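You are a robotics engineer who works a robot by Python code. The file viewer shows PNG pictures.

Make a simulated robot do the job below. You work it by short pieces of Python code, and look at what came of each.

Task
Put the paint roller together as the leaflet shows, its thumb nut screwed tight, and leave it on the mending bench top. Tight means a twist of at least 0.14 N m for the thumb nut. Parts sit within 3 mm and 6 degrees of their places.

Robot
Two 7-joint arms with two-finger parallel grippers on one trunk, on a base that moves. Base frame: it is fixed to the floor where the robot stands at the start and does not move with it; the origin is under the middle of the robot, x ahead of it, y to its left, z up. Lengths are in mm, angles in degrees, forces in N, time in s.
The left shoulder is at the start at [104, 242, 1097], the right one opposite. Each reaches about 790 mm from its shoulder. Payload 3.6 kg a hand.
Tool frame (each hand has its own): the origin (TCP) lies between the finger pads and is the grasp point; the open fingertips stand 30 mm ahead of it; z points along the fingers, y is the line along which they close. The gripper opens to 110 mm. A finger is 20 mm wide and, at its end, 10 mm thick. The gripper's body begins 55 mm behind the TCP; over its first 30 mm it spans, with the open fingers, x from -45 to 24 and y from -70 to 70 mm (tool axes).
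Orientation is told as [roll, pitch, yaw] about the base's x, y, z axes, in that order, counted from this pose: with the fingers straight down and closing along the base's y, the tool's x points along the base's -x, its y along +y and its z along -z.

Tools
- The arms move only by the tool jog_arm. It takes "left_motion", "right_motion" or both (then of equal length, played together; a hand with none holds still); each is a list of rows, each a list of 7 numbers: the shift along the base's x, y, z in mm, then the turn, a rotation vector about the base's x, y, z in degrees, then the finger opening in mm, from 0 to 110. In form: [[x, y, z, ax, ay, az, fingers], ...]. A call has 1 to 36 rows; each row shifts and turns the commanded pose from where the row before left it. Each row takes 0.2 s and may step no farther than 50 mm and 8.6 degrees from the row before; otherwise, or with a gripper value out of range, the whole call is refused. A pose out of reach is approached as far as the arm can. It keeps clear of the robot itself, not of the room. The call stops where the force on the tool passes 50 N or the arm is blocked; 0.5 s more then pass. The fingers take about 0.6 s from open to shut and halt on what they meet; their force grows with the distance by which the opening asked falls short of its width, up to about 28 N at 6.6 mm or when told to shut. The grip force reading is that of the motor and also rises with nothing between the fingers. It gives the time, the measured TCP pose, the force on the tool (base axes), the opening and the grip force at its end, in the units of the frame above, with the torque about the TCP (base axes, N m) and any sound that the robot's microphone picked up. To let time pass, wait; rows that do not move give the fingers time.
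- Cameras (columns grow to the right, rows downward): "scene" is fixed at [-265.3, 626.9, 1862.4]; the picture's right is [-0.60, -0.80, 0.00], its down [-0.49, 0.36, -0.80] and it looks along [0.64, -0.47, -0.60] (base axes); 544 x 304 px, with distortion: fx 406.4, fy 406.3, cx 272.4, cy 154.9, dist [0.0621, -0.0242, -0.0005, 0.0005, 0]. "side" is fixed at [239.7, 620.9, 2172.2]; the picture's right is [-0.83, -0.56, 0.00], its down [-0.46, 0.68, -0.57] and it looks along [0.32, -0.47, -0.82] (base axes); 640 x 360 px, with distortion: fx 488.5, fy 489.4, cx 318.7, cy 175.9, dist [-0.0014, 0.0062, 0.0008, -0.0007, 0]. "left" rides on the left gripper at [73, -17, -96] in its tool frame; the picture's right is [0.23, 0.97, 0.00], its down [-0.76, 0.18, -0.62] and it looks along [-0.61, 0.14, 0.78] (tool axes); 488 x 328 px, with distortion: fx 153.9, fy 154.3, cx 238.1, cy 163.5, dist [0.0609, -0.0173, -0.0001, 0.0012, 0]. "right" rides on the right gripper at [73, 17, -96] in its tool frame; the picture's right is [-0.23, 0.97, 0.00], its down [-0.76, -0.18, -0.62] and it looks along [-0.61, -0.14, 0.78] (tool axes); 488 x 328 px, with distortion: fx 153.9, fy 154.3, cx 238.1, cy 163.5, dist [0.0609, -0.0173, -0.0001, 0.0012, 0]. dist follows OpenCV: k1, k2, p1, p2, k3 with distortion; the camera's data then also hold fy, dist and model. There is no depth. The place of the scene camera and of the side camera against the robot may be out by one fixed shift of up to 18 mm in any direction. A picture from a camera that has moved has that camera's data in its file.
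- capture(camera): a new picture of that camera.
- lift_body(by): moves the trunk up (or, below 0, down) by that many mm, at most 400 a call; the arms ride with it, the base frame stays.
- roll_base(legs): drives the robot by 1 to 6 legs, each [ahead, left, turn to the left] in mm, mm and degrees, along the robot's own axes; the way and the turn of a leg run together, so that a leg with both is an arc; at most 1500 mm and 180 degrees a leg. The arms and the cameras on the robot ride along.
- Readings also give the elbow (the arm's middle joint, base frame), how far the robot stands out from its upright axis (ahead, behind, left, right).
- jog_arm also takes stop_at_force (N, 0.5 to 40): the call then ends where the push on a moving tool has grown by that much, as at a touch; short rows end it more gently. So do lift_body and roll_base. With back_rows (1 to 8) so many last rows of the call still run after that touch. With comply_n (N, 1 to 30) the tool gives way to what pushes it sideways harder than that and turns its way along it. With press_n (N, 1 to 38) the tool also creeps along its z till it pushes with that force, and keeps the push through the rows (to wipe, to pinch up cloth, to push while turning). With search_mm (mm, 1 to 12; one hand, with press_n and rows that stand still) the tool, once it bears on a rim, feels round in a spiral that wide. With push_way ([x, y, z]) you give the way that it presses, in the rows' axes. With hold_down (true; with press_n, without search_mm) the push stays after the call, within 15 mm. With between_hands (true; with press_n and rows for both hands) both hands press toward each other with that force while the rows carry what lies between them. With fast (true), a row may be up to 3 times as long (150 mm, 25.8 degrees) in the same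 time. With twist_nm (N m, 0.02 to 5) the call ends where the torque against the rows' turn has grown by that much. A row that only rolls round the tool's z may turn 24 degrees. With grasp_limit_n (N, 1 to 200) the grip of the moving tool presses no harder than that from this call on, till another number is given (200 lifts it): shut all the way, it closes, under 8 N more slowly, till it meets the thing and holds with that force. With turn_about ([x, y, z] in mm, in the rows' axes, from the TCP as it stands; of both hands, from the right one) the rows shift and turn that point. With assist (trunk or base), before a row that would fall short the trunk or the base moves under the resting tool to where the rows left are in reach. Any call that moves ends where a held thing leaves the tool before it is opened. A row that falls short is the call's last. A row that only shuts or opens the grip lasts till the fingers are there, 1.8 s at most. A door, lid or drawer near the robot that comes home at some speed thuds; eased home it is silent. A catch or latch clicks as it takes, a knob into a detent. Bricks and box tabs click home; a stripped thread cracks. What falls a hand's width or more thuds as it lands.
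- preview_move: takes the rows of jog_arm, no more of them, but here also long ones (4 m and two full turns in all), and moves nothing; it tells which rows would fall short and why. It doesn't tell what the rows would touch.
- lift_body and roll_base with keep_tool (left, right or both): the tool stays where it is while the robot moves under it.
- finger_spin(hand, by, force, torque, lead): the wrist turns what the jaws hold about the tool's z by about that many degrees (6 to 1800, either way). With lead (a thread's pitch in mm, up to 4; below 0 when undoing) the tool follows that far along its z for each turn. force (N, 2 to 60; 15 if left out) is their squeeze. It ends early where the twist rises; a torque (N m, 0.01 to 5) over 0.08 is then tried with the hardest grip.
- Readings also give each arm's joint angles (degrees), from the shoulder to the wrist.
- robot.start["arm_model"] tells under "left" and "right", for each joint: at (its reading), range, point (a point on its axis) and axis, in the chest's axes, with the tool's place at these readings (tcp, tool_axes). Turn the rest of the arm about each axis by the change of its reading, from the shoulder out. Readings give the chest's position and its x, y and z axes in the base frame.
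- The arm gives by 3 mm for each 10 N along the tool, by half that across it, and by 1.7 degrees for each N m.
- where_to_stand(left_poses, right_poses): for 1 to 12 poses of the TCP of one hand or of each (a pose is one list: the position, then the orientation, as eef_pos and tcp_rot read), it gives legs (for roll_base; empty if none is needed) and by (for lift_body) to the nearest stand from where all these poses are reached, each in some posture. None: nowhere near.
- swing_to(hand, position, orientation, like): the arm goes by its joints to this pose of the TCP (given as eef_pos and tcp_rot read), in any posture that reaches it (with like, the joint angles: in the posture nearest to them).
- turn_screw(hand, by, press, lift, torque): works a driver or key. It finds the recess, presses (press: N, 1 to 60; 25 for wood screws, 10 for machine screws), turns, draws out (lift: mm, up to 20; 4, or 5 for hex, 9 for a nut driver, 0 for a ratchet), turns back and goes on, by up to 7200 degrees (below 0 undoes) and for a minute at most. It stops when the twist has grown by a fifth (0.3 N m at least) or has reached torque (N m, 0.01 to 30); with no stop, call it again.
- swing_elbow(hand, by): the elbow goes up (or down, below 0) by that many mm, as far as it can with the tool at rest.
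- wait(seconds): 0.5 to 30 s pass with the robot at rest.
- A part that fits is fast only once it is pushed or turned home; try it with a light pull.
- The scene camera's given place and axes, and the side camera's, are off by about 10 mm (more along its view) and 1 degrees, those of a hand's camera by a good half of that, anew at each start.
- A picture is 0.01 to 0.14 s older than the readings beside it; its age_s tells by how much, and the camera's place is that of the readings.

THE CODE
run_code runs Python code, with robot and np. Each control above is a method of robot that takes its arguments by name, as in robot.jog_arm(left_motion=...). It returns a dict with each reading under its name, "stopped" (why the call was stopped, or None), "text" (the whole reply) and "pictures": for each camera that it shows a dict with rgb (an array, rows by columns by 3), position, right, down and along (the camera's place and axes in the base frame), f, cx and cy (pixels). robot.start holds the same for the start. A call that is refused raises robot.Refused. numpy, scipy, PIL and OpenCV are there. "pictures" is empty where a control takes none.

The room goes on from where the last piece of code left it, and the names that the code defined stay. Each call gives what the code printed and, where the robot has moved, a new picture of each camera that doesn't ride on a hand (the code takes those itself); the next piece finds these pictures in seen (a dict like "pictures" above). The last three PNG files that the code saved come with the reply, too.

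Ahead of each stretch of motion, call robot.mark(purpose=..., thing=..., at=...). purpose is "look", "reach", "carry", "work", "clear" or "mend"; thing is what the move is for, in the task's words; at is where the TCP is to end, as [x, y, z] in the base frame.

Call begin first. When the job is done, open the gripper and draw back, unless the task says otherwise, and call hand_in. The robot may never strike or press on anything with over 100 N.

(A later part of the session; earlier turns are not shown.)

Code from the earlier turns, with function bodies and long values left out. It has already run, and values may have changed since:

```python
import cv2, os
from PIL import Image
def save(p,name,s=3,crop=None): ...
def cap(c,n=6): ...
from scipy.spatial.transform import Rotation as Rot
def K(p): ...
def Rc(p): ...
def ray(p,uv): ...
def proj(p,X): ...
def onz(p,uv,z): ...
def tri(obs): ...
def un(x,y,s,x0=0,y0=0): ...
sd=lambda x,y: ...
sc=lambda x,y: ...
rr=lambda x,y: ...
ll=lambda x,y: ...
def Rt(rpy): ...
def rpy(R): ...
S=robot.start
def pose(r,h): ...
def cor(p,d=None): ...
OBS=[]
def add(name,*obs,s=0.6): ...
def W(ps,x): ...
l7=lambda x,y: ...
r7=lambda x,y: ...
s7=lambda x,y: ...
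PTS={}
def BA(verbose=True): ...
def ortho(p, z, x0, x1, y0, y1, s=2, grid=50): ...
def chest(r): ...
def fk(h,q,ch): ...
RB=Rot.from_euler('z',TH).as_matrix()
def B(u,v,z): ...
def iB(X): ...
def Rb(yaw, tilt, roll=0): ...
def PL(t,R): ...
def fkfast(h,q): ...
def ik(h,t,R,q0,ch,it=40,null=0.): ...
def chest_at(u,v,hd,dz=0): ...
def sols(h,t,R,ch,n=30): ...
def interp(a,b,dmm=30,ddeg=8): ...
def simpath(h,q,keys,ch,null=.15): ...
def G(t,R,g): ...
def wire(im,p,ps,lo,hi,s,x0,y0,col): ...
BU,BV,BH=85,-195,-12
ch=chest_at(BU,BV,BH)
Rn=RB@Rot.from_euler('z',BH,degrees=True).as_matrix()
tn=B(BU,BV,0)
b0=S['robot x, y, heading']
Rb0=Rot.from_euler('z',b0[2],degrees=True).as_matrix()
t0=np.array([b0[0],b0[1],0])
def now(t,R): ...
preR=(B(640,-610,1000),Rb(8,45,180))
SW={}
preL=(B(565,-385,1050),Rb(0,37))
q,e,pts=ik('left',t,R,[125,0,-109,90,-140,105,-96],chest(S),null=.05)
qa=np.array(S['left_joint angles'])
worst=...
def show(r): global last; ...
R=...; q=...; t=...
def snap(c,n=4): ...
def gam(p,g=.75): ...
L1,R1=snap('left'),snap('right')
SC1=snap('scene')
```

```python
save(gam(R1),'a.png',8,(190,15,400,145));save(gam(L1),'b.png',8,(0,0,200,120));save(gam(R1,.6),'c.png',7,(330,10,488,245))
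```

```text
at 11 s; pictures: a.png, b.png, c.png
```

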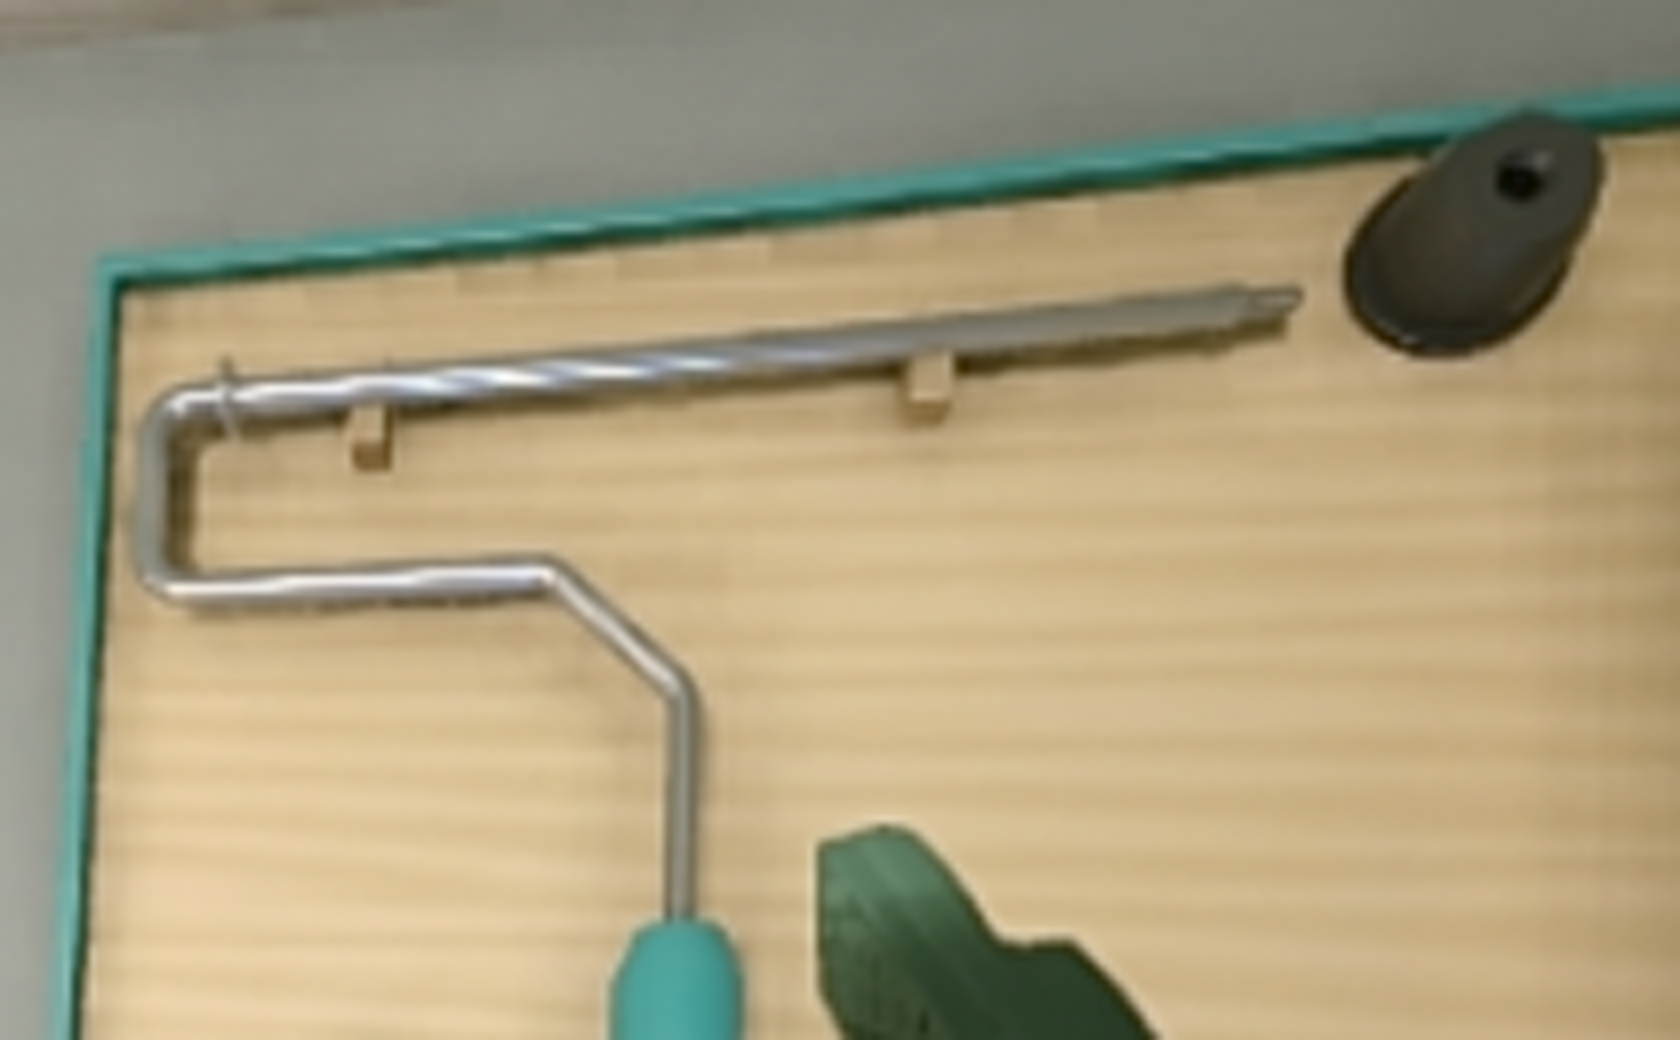

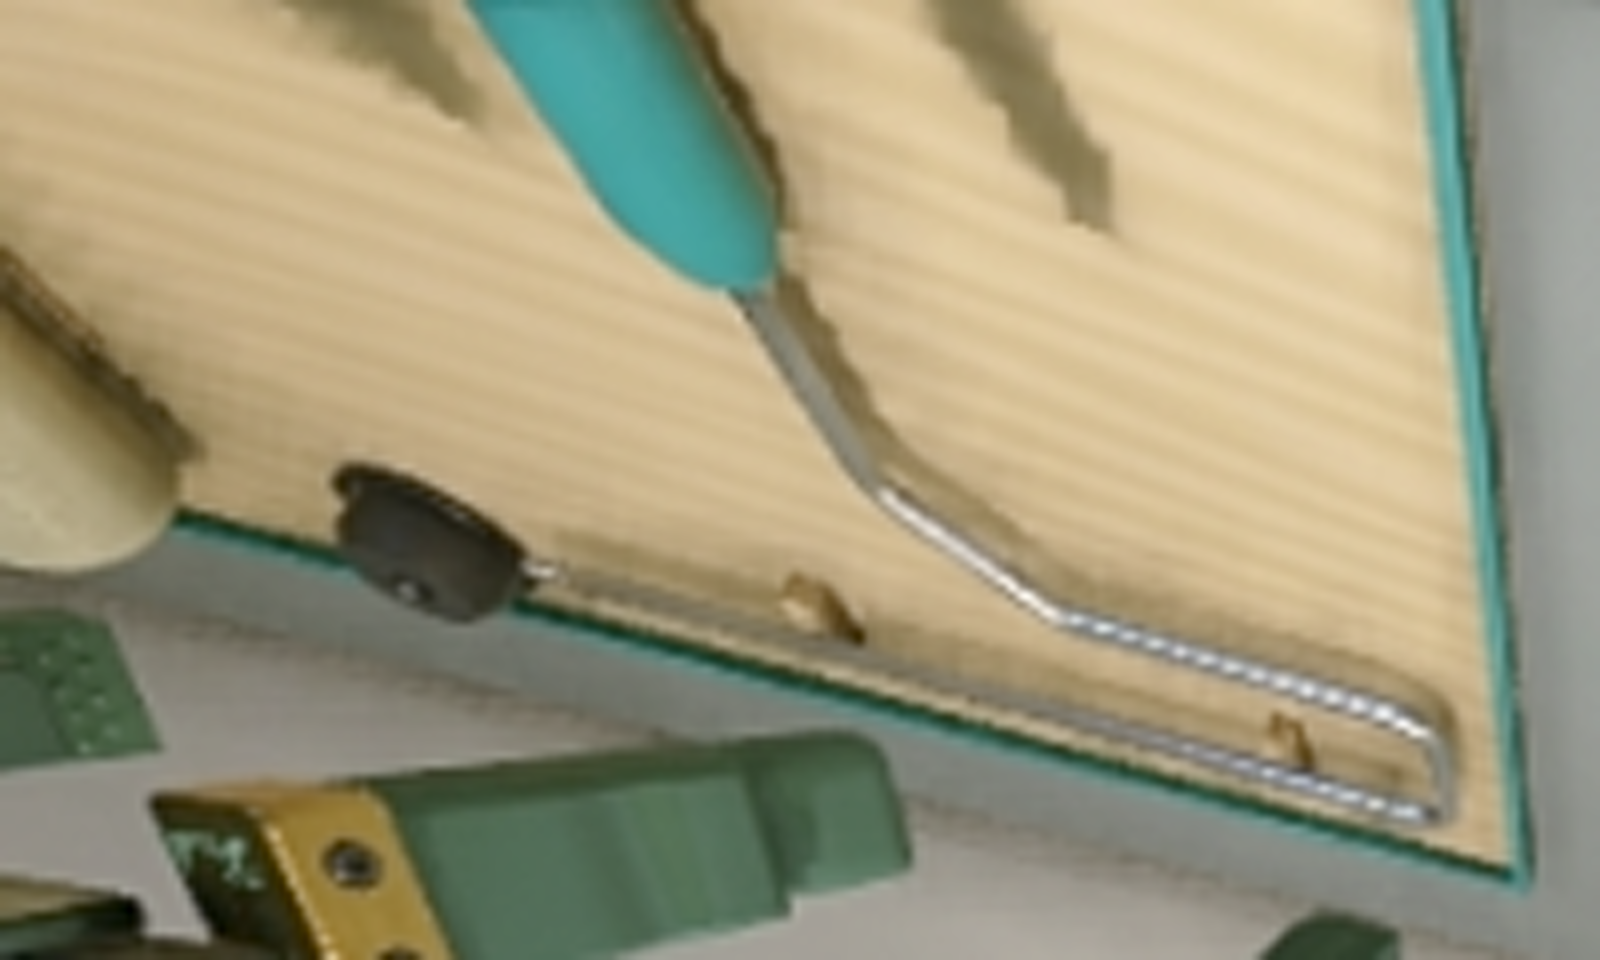

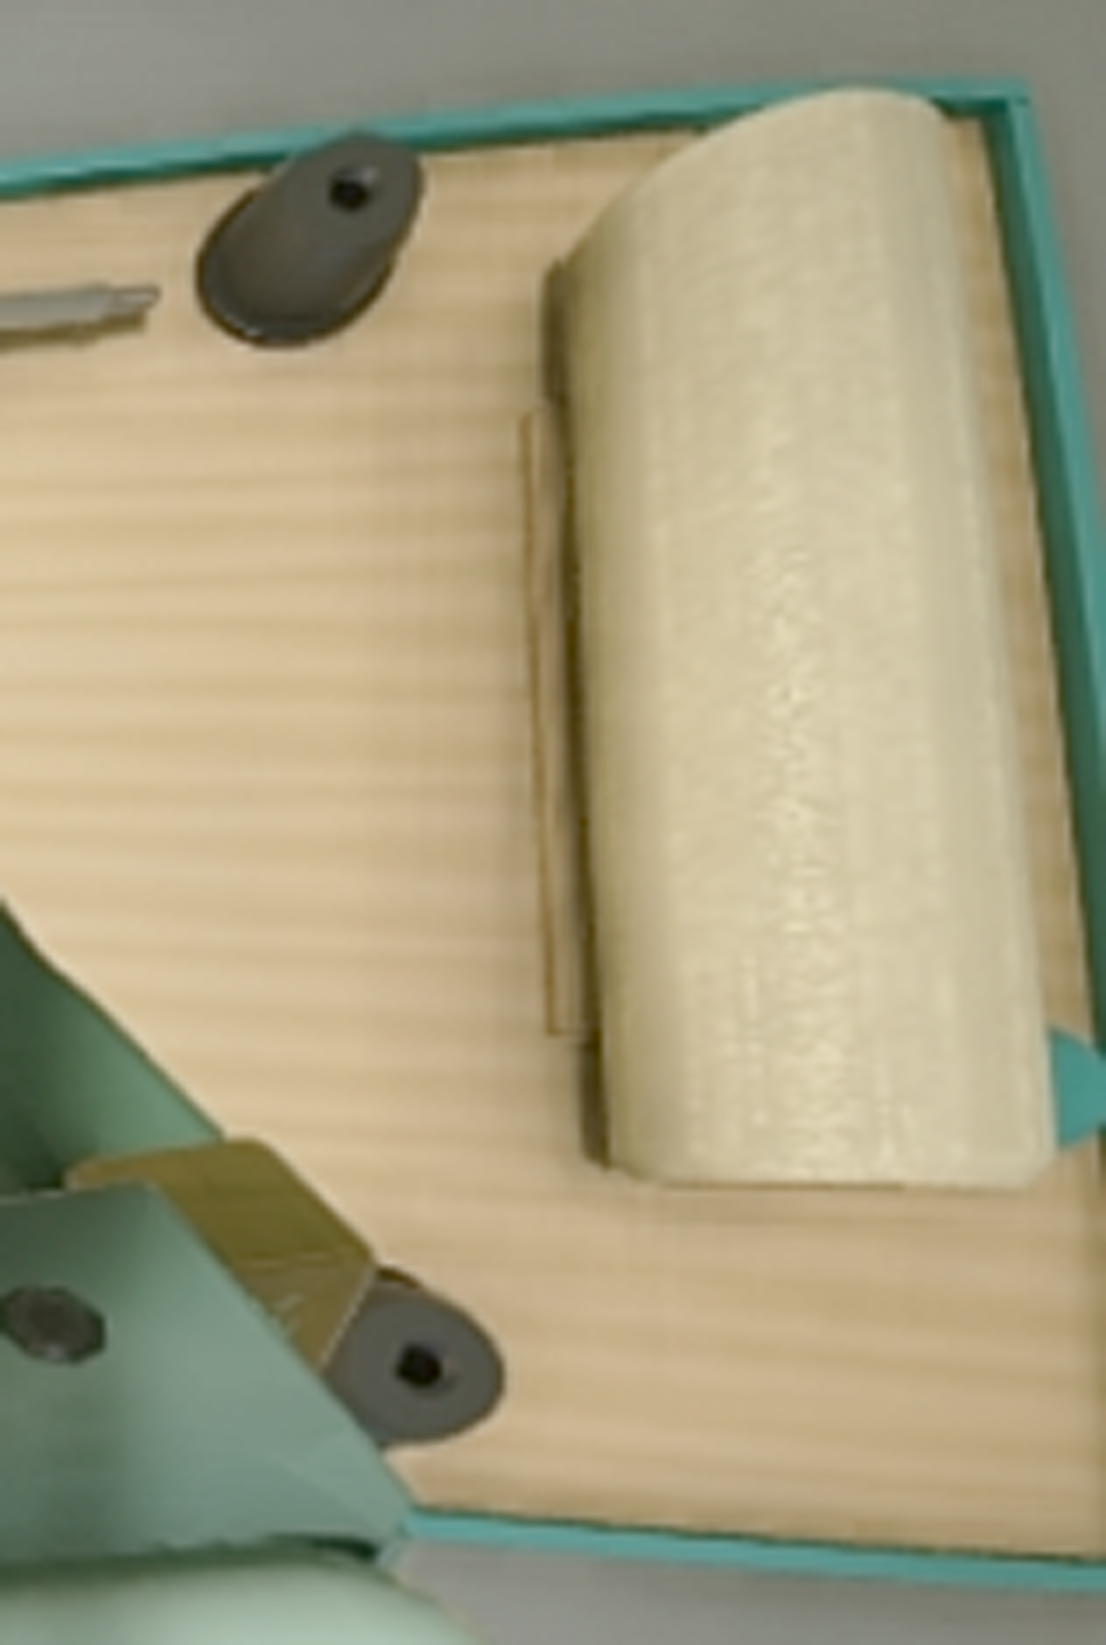

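```python
ra=lambda x,y:(R1,un(x,y,8,190,15)); la=lambda x,y:(L1,un(x,y,8,0,0)); rc=lambda x,y:(R1,un(x,y,7,330,10))
OBS[:]=[o for o in OBS if not(isinstance(o[2],str) and o[2] in('capF','nut','hstart'))]
for n in ('capF','nut','hstart'): PTS.pop(n)
add('trayFL',ra(100,259),la(1526,890),sd(100,858))
add('bend1',ra(683,688),la(873,480),s=.5);add('bend2',ra(548,573),la(1060,616),s=.5)
add('cornerB',ra(150,591),la(1445,735),s=.8);add('cornerA',ra(155,403),la(1447,815),s=.8)
add('capF',ra(1524,176),la(408,591),sd(497,338),s=.4)
add('capN',rc(424,1367),s=.4)
add('trayFR',rc(1025,80))
add('tip',ra(1301,296),sd(494,417),s=.6)
add('rest1',ra(929,397),la(795,593),s=.6)
add('leafBR',(L1,un(698,75,3)));add('leafA',(L1,un(945,185,3)));add('leafB',(L1,un(882,400,3)));add('leafC',(L1,un(660,344,3)))
add('leafBL',(L1,un(1272,293,3)),(SC1,un(463,1420,10,155,120)),ll(100,795))
add('leafTL',(SC1,un(60,580,10,155,120)),s7(302,940))
add('fingerRL',la(912,862),s=5) if False else None
BA()
for n in PTS: print(n,iB(PTS[n]))
```

```text
scene [-8.42, 3.16, -5.89, 0.09, -0.46, -0.65]
side [-9.43, 9.89, 9.28, -0.05, -0.07, -0.01]
left [3.76, 3.93, 0.93, -0.32, 0.21, 0.23]
right [2.29, -1.73, -2.46, 0.72, -0.82, 0.1]
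benchR [ 451.5 -777.5  795. ]
bend1 [ 775.9 -315.5  820.1]
bend2 [ 800.6 -277.4  822.4]
capF [ 897.1 -469.7  831.7]
capN [ 618.2 -519.2  829.3]
cornerA [ 836.9 -166.3  820.5]
cornerB [ 790.4 -170.5  816.8]
hend [ 595.8 -342.5  821.6]
leafA [575.5  60.5 810. ]
leafB [640.8  69.6 922.2]
leafBL [536.8 317.2 805.7]
leafBR [594.5 -97.3 804.3]
leafC [661.  -79.  924.1]
leafD [634.  119.7 925.5]
leafTL [ 686.4  339.8 1065.4]
leafTR [ 742.6  -76.3 1066.4]
leafarrow [675.   72.5 983.4]
leafnut [610.5  84.9 876.7]
rest1 [ 855.6 -361.9  813.7]
sleeveN [ 673.2 -584.4  834.3]
tip [ 877.3 -434.9  821.7]
trayFL [ 884.9 -136.4  809.4]
trayFR [ 946.1 -619.4  821.8]
trayNL [ 530.3 -188.9  809.5]
trayNR [ 601.6 -679.7  810.8]
rms 0.7059724487297198
  out scene leafB [-1.4  0.2]
  out left leafB [-3.5 -0.6]
benchR [ 334.6 -834.5  795. ]
bend1 [ 722.3 -424.2  820.1]
bend2 [ 752.2 -390.1  822.4]
capN [ 536.7 -603.   829.3]
hend [ 540.1 -424.9  821.6]
leafA [578.2 -23.2 810. ]
leafB [644.1 -23.6 922.2]
leafBR [ 574.3 -182.1  804.3]
leafC [ 642.7 -173.6  924.1]
leafD [644.7  26.9 925.5]
leafTR [ 723.8 -182.7 1066.4]
leafarrow [678.4 -25.7 983.4]
leafnut [616.4  -4.1 876.7]
sleeveN [ 581.8 -675.4  834.3]
trayFR [ 846.8 -749.5  821.8]
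trayNL [ 497.5 -263.4  809.5]
trayNR [ 497.2 -759.4  810.8]
capF [ 819.9 -594.3  831.7]
cornerA [ 804.1 -285.4  820.5]
cornerB [ 757.5 -282.9  816.8]
leafBL [577.  236.4 805.7]
leafTL [ 728.2  237.1 1065.4]
rest1 [ 794.4 -481.6  813.7]
tip [ 805.4 -557.   821.7]
trayFL [ 856.  -262.7  809.4]
at 11 s; pictures: none, as the robot has not moved
```

```python
d=Rb0.T@(tn-t0);turn=8.3+BH-b0[2];print(d,turn)
robot.mark(purpose='reach',thing='paint roller frame',at=[float(x) for x in preL[0]])
r=robot.roll_base(legs=[[float(d[0]),float(d[1]),float(turn)]]);show(r);print(r['robot x, y, heading'],r['stands out'])
L2,R2=snap('left'),snap('right')
save(gam(L2),'a.png',3);save(gam(R2),'b.png',3)
```

```text
[ 111.5 -181.8    0. ] -3.499999999999999
t 13.4 stopped: None
  left uvz [ 560.7 -389.6 1049.2] rot [-0.1, -37.1, 8.4] F [-0.5, 0.4, -0.1] T [0.0, -0.02, 0.02] gap 110.0 0.0 
     q [134.9, -7.3, -101.6, 88.8, -126.7, 103.9, -106.1] elb [ 474. -106. 1249.]
  right uvz [ 635.4 -615.1  999.9] rot [-0.2, 45.2, -163.8] F [0.5, -0.2, 0.2] T [-0.01, 0.0, 0.0] gap 110.1 0.2 
     q [95.8, 62.4, -73.3, 105.1, -128.1, 68.9, 6.9] elb [ 241. -748. 1081.]
[108.7, -187.7, -3.4] [678.0, 320.0, 301.0, 577.0]
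at 13 s; pictures: scene, side, a.png, b.png
```

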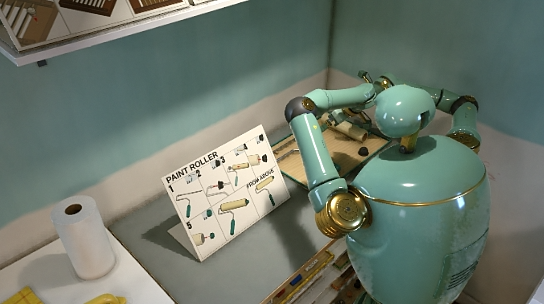

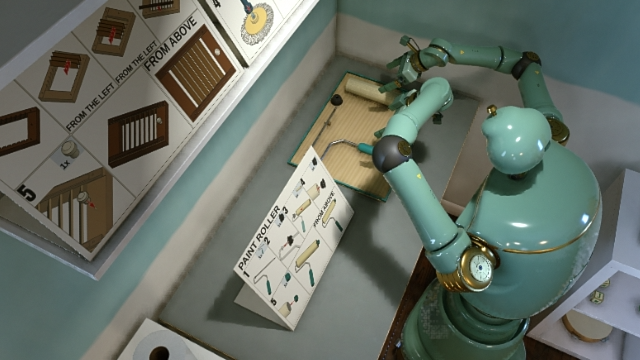

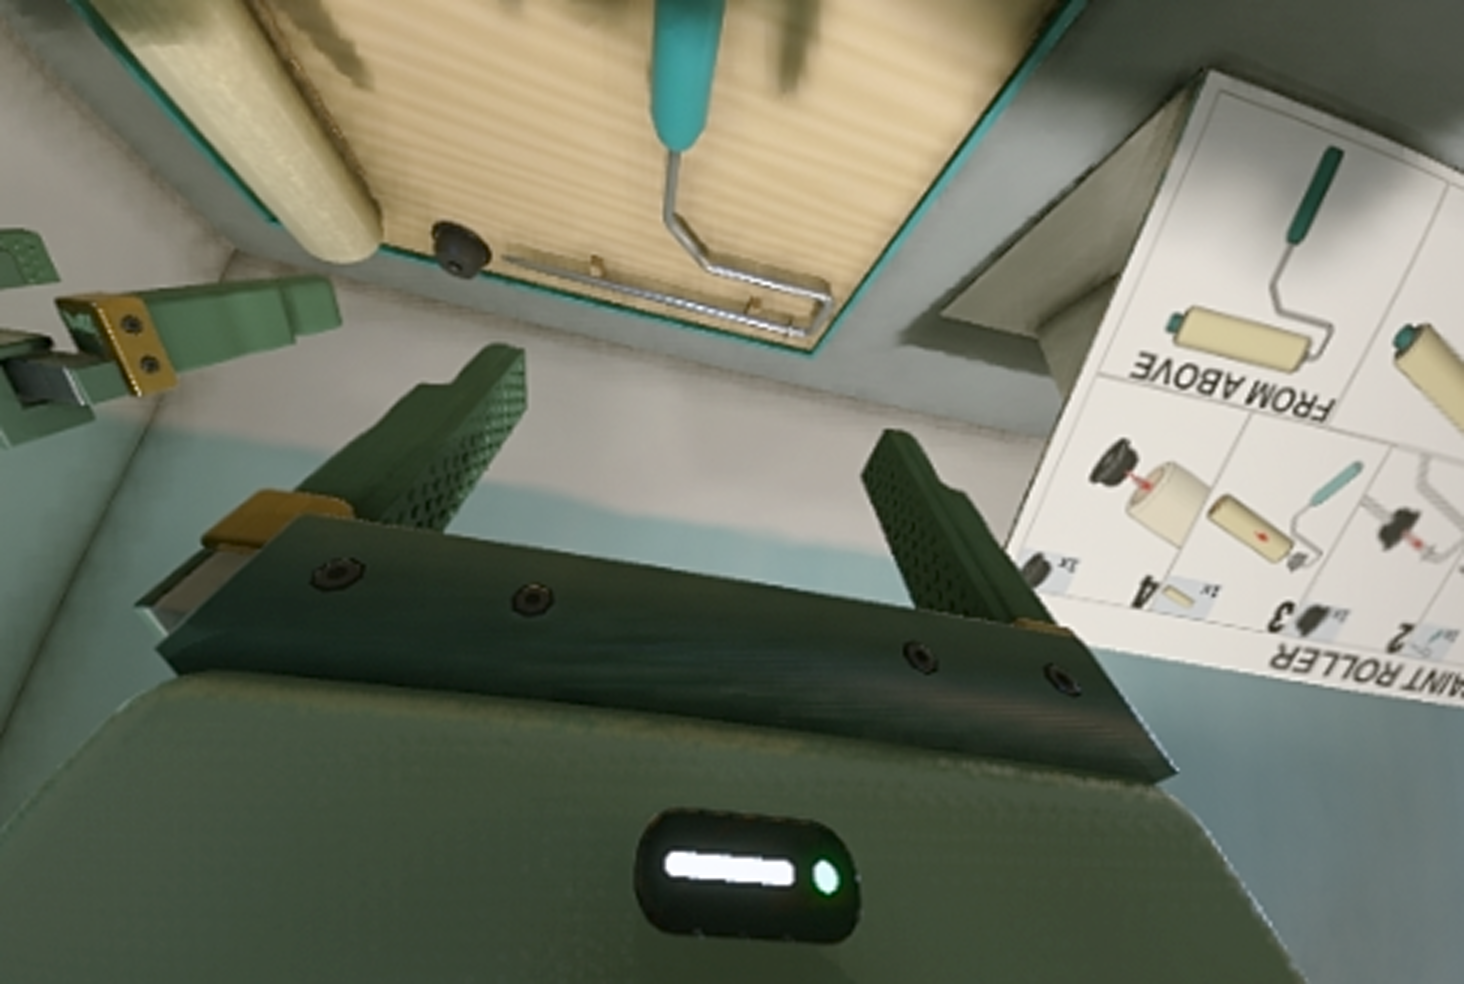

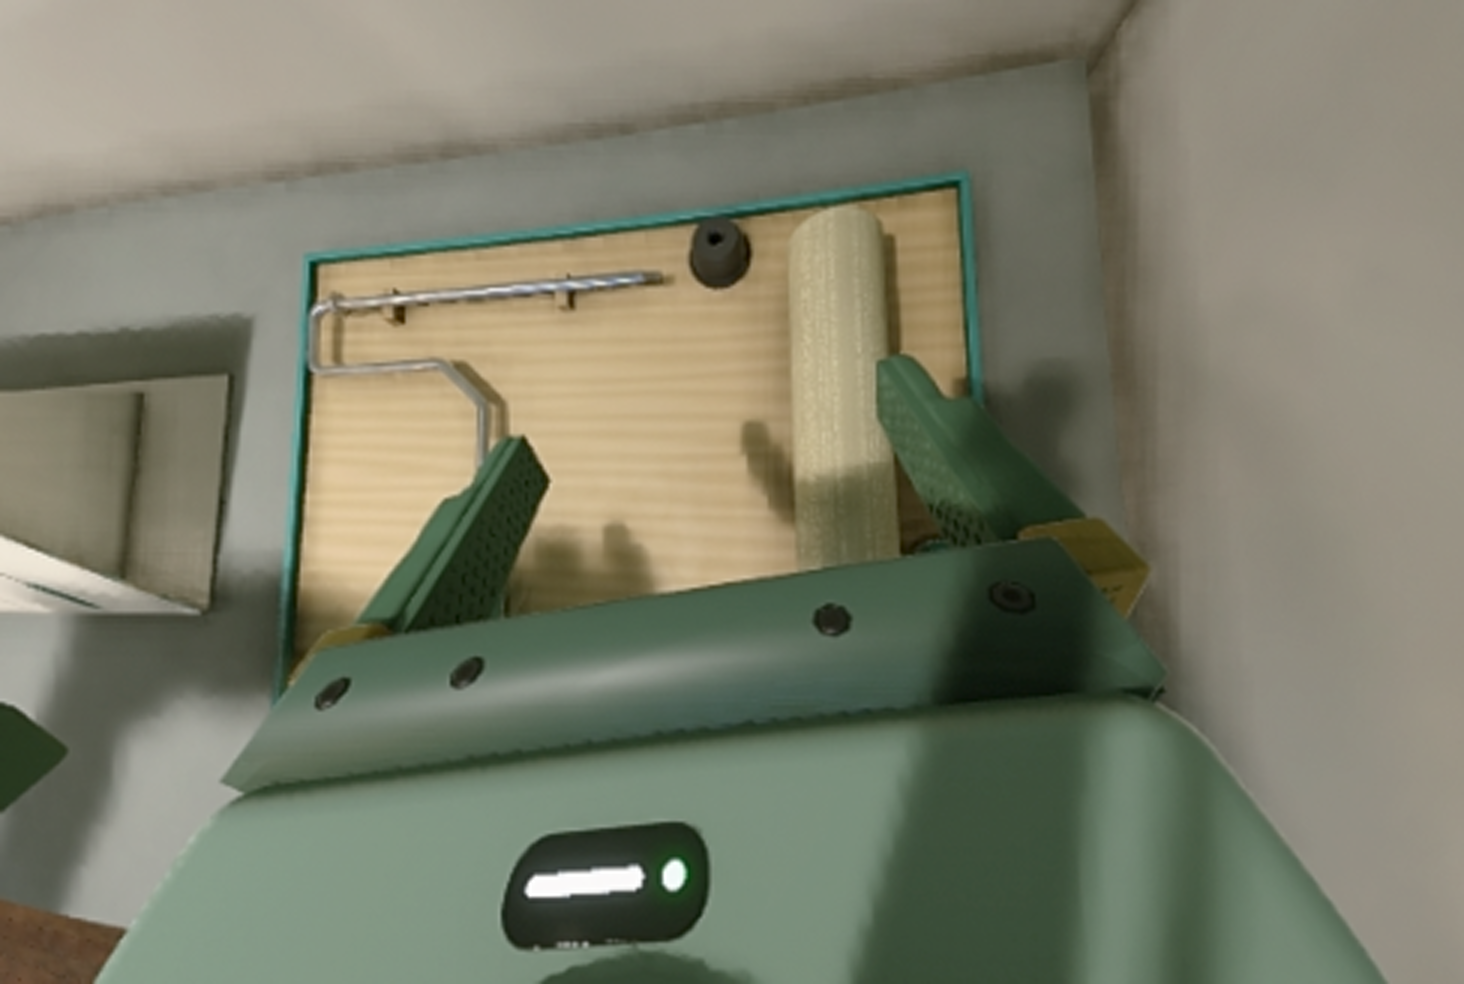

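```python
save(gam(R2),'a.png',7,(90,45,335,165));save(gam(L2),'b.png',8,(80,0,290,130));save(gam(L2),'c.png',6,(310,10,488,240))
```

```text
at 13 s; pictures: a.png, b.png, c.png
```

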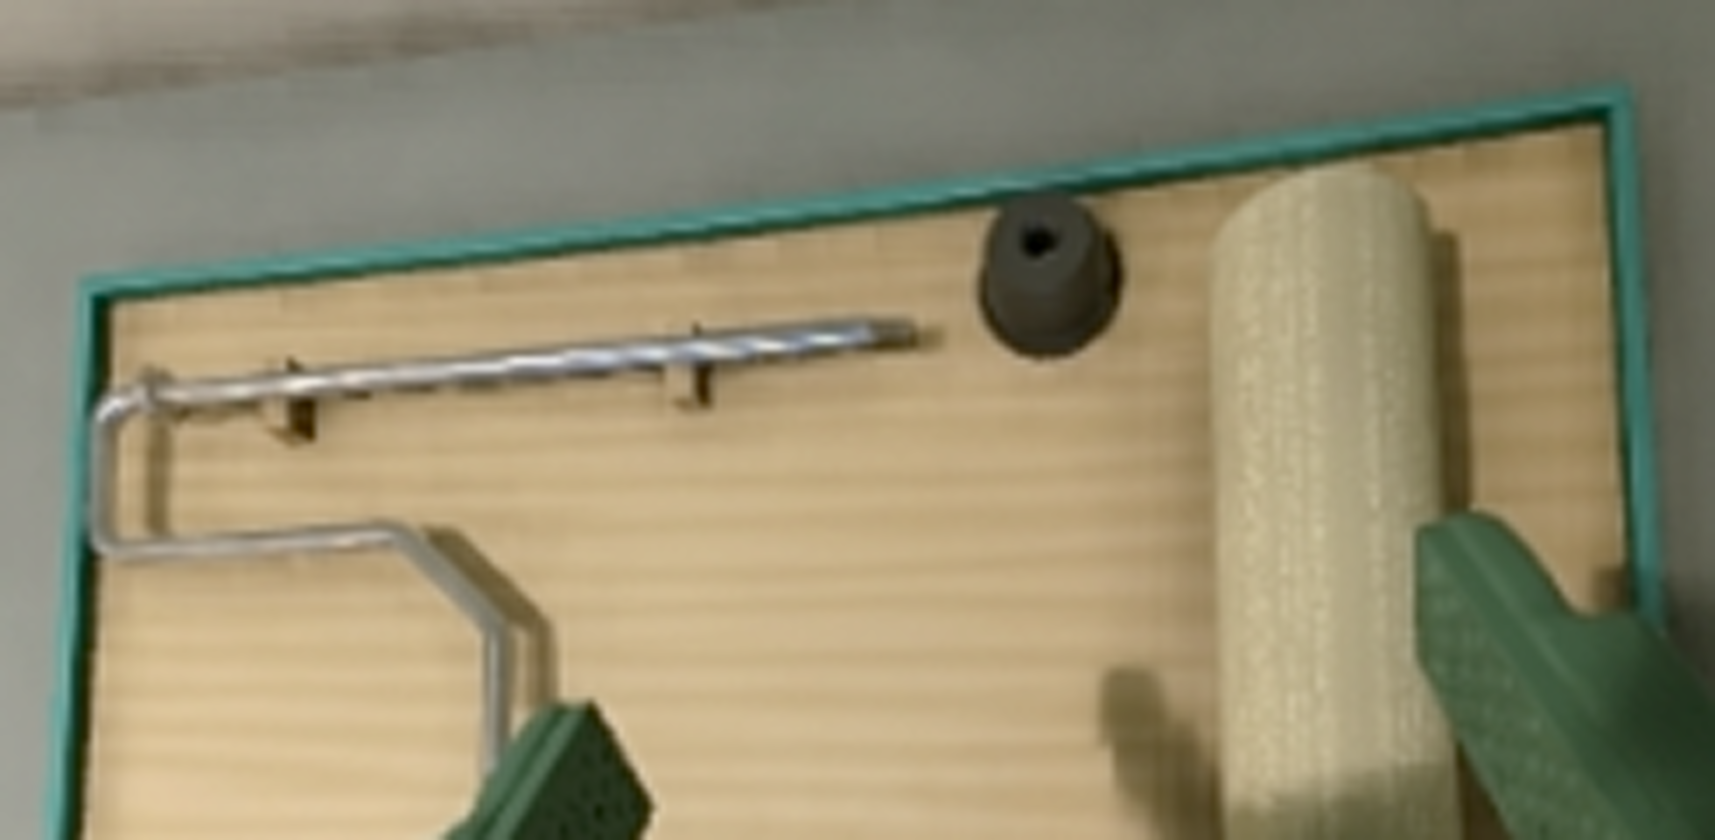

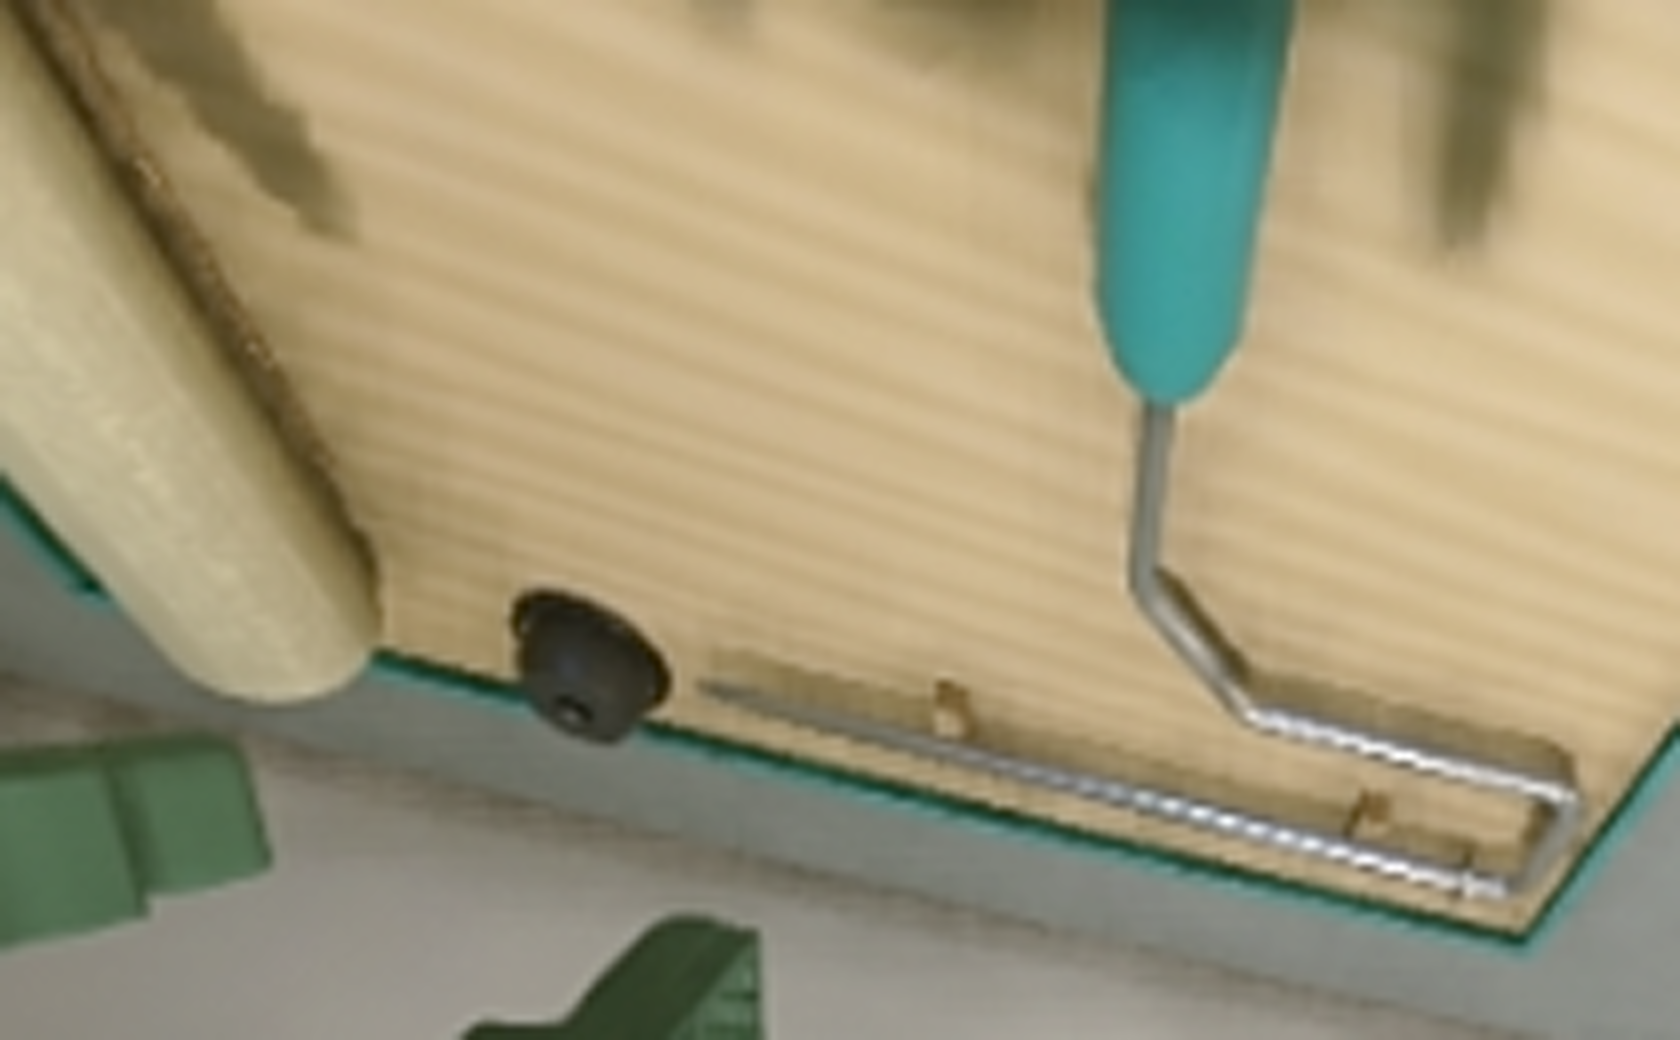

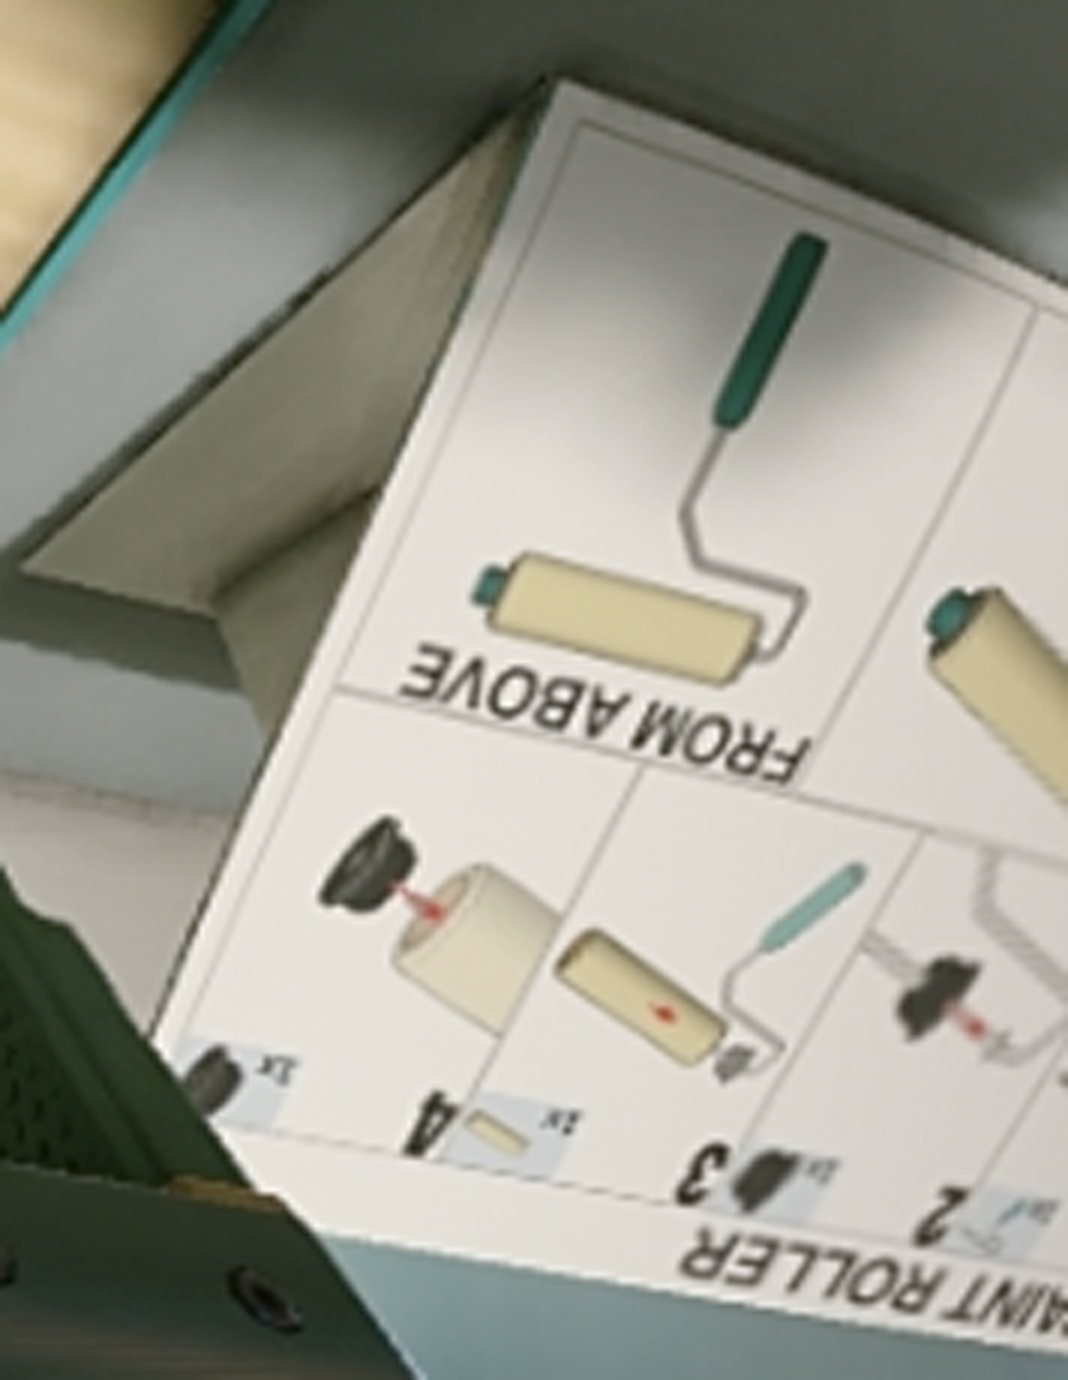

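```python
r2=lambda x,y:(R2,un(x,y,7,90,45)); l2=lambda x,y:(L2,un(x,y,8,80,0)); l2c=lambda x,y:(L2,un(x,y,6,310,10))
OBS[:]=[o for o in OBS if not(isinstance(o[2],str) and o[2]=='leafB')];PTS.pop('leafB')
add('trayFL',r2(80,278),l2(1527,955),s=.5);add('trayFR',r2(1631,86),l2(78,598),s=.5)
add('capF',r2(1039,238),l2(572,712),s=.4)
add('bend1',r2(497,628),l2(1141,590),s=.5);add('bend2',r2(395,533),l2(1250,714),s=.5)
add('cornerB',r2(101,550),l2(1575,800),s=.8);add('cornerA',r2(106,403),l2(1512,890),s=.8)
add('tip',r2(918,328),l2(697,686),s=.6)
add('collar',r2(153,394),l2(1466,880),ra(229,399),s=.5)
add('leafBR',l2c(562,79));add('leafA',l2c(1037,308));add('leafC',l2c(336,688));add('leafD',l2c(922,830))
add('leafFoot',l2c(20,569),(R2,un(228,375,3)),(R1,un(511,272,3)))
BA()
for n in PTS: print(n,iB(PTS[n]))
```

```text
scene [-7.35, 2.56, -5.29, 0.12, -0.44, -0.71]
side [-3.3, 7.17, 6.43, 0.02, 0.17, -0.11]
left [3.77, 4.03, 0.95, -0.36, 0.18, 0.22]
right [2.62, -1.09, -2.71, 0.47, -0.7, -0.1]
benchR [ 452.  -781.4  789.9]
bend1 [ 776.7 -315.9  819.6]
bend2 [ 802.7 -277.6  821.1]
capF [ 900.5 -472.6  828.5]
capN [ 617.9 -519.8  827.4]
collar [ 842.1 -185.4  820.7]
cornerA [ 839.6 -166.6  819.3]
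cornerB [ 791.9 -171.5  817.3]
hend [ 595.9 -343.   820.5]
leafA [575.6  60.5 809.8]
leafBL [536.5 317.2 805.8]
leafBR [594.4 -97.4 803.9]
leafC [661.2 -79.4 923.9]
leafD [634.4 118.9 924.1]
leafFoot [786.6 -70.3 798.1]
leafTL [ 686.8  338.9 1065. ]
leafTR [ 743.3  -78.1 1065.7]
leafarrow [676.   71.  981.7]
leafnut [611.   84.4 876.1]
rest1 [ 857.4 -362.7  812.3]
sleeveN [ 674.3 -586.4  830.9]
tip [ 879.  -436.8  819.6]
trayFL [ 886.6 -136.4  809.5]
trayFR [ 954.5 -630.   812.5]
trayNL [ 530.3 -189.   809.2]
trayNR [ 602.9 -682.7  806. ]
rms 0.5416218725222508
benchR [ 334.4 -838.5  789.9]
bend1 [ 723.  -424.7  819.6]
bend2 [ 754.2 -390.6  821.1]
capN [ 536.3 -603.6  827.4]
hend [ 540.1 -425.4  820.5]
leafA [578.3 -23.3 809.8]
leafBR [ 574.1 -182.1  803.9]
leafC [ 642.8 -174.   923.9]
leafD [644.9  26.1 924.1]
leafTR [ 724.3 -184.6 1065.7]
leafarrow [679.2 -27.3 981.7]
leafnut [616.8  -4.7 876.1]
sleeveN [ 582.6 -677.6  830.9]
trayFR [ 853.6 -761.2  812.5]
trayNL [ 497.5 -263.6  809.2]
trayNR [ 498.  -762.6  806. ]
capF [ 822.8 -597.7  828.5]
cornerA [ 806.8 -286.1  819.3]
cornerB [ 758.9 -284.   817.3]
leafBL [576.7 236.4 805.8]
leafTL [ 728.6  236.2 1065. ]
rest1 [ 796.1 -482.7  812.3]
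tip [ 806.7 -559.1  819.6]
trayFL [ 857.6 -262.9  809.5]
collar [ 806.5 -305.   820.7]
leafFoot [ 768.2 -183.1  798.1]
at 13 s; pictures: none, as the robot has not moved
```

```python
def circ(c,ax,r,n=48):
    ax=np.array(ax,float);ax/=np.linalg.norm(ax);a=np.cross(ax,[.3,.5,.81]);a/=np.linalg.norm(a);b=np.cross(ax,a)
    t=np.linspace(0,2*np.pi,n);return np.array(c)+r*(np.outer(np.cos(t),a)+np.outer(np.sin(t),b))
def over(p,curves,center=None,half=(30,30),s=10,g=.6,pts=None):
    q=cor(p)
    c=proj(q,center)[0] if len(center)==3 else np.array(center,float)
    x0,y0=int(round(c[0]-half[0])),int(round(c[1]-half[1]))
    big=cv2.copyMakeBorder(gam(p,g),300,300,300,300,cv2.BORDER_CONSTANT)
    im=cv2.resize(big[y0+300:y0+300+2*half[1],x0+300:x0+300+2*half[0]],None,fx=s,fy=s,interpolation=cv2.INTER_CUBIC)
    for cu in curves:
        U=((proj(q,cu)-[x0,y0]+.5)*s-.5)
        cv2.polylines(im,[(U*16).round().astype(np.int32)],False,(255,40,40),1,cv2.LINE_AA,4)
    print('crop origin',x0,y0,'scale',s)
    return im
Z=np.array([0,0,1.])
def capmodel(top,ax=Z,H=24,rf=22,rp=18.5,rt=15): return [circ(top,ax,4.5),circ(top,ax,rt),circ(top-ax*(H-3),ax,rp),circ(top-ax*(H-3),ax,rf),circ(top-ax*H,ax,rf)]
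cf=PTS['capF']
Image.fromarray(np.vstack([np.hstack([over(p,capmodel(cf),cf-Z*10,(22,22),16) for p in (R1,R2)]),np.hstack([over(p,capmodel(cf),cf-Z*10,(22,22),16) for p in (L1,L2)])])).save('a.png')
U_,V_=RB[:,0],RB[:,1]
sl=[circ(B(u,-677,832),U_,27.5) for u in (583,698,813)]
hd=[circ(B(u,-425,819.5),U_,14) for u in (545,600,650)]+[circ(B(668,-425,819.5),U_,8)]
Image.fromarray(np.hstack([over(R1,sl,(430,105),(60,90),6),over(R2,sl,(280,130),(60,90),6)])).save('b.png')
Image.fromarray(np.hstack([over(R1,hd,(275,150),(40,60),6),over(L2,hd,(228,40),(40,60),6),over(L1,hd,(80,40),(40,60),6)])).save('c.png')
```

```text
crop origin 354 19 scale 16
crop origin 217 59 scale 16
crop origin 30 48 scale 16
crop origin 131 63 scale 16
crop origin 370 15 scale 6
crop origin 220 40 scale 6
crop origin 235 90 scale 6
crop origin 188 -20 scale 6
crop origin 40 -20 scale 6
at 13 s; pictures: a.png, b.png, c.png
```

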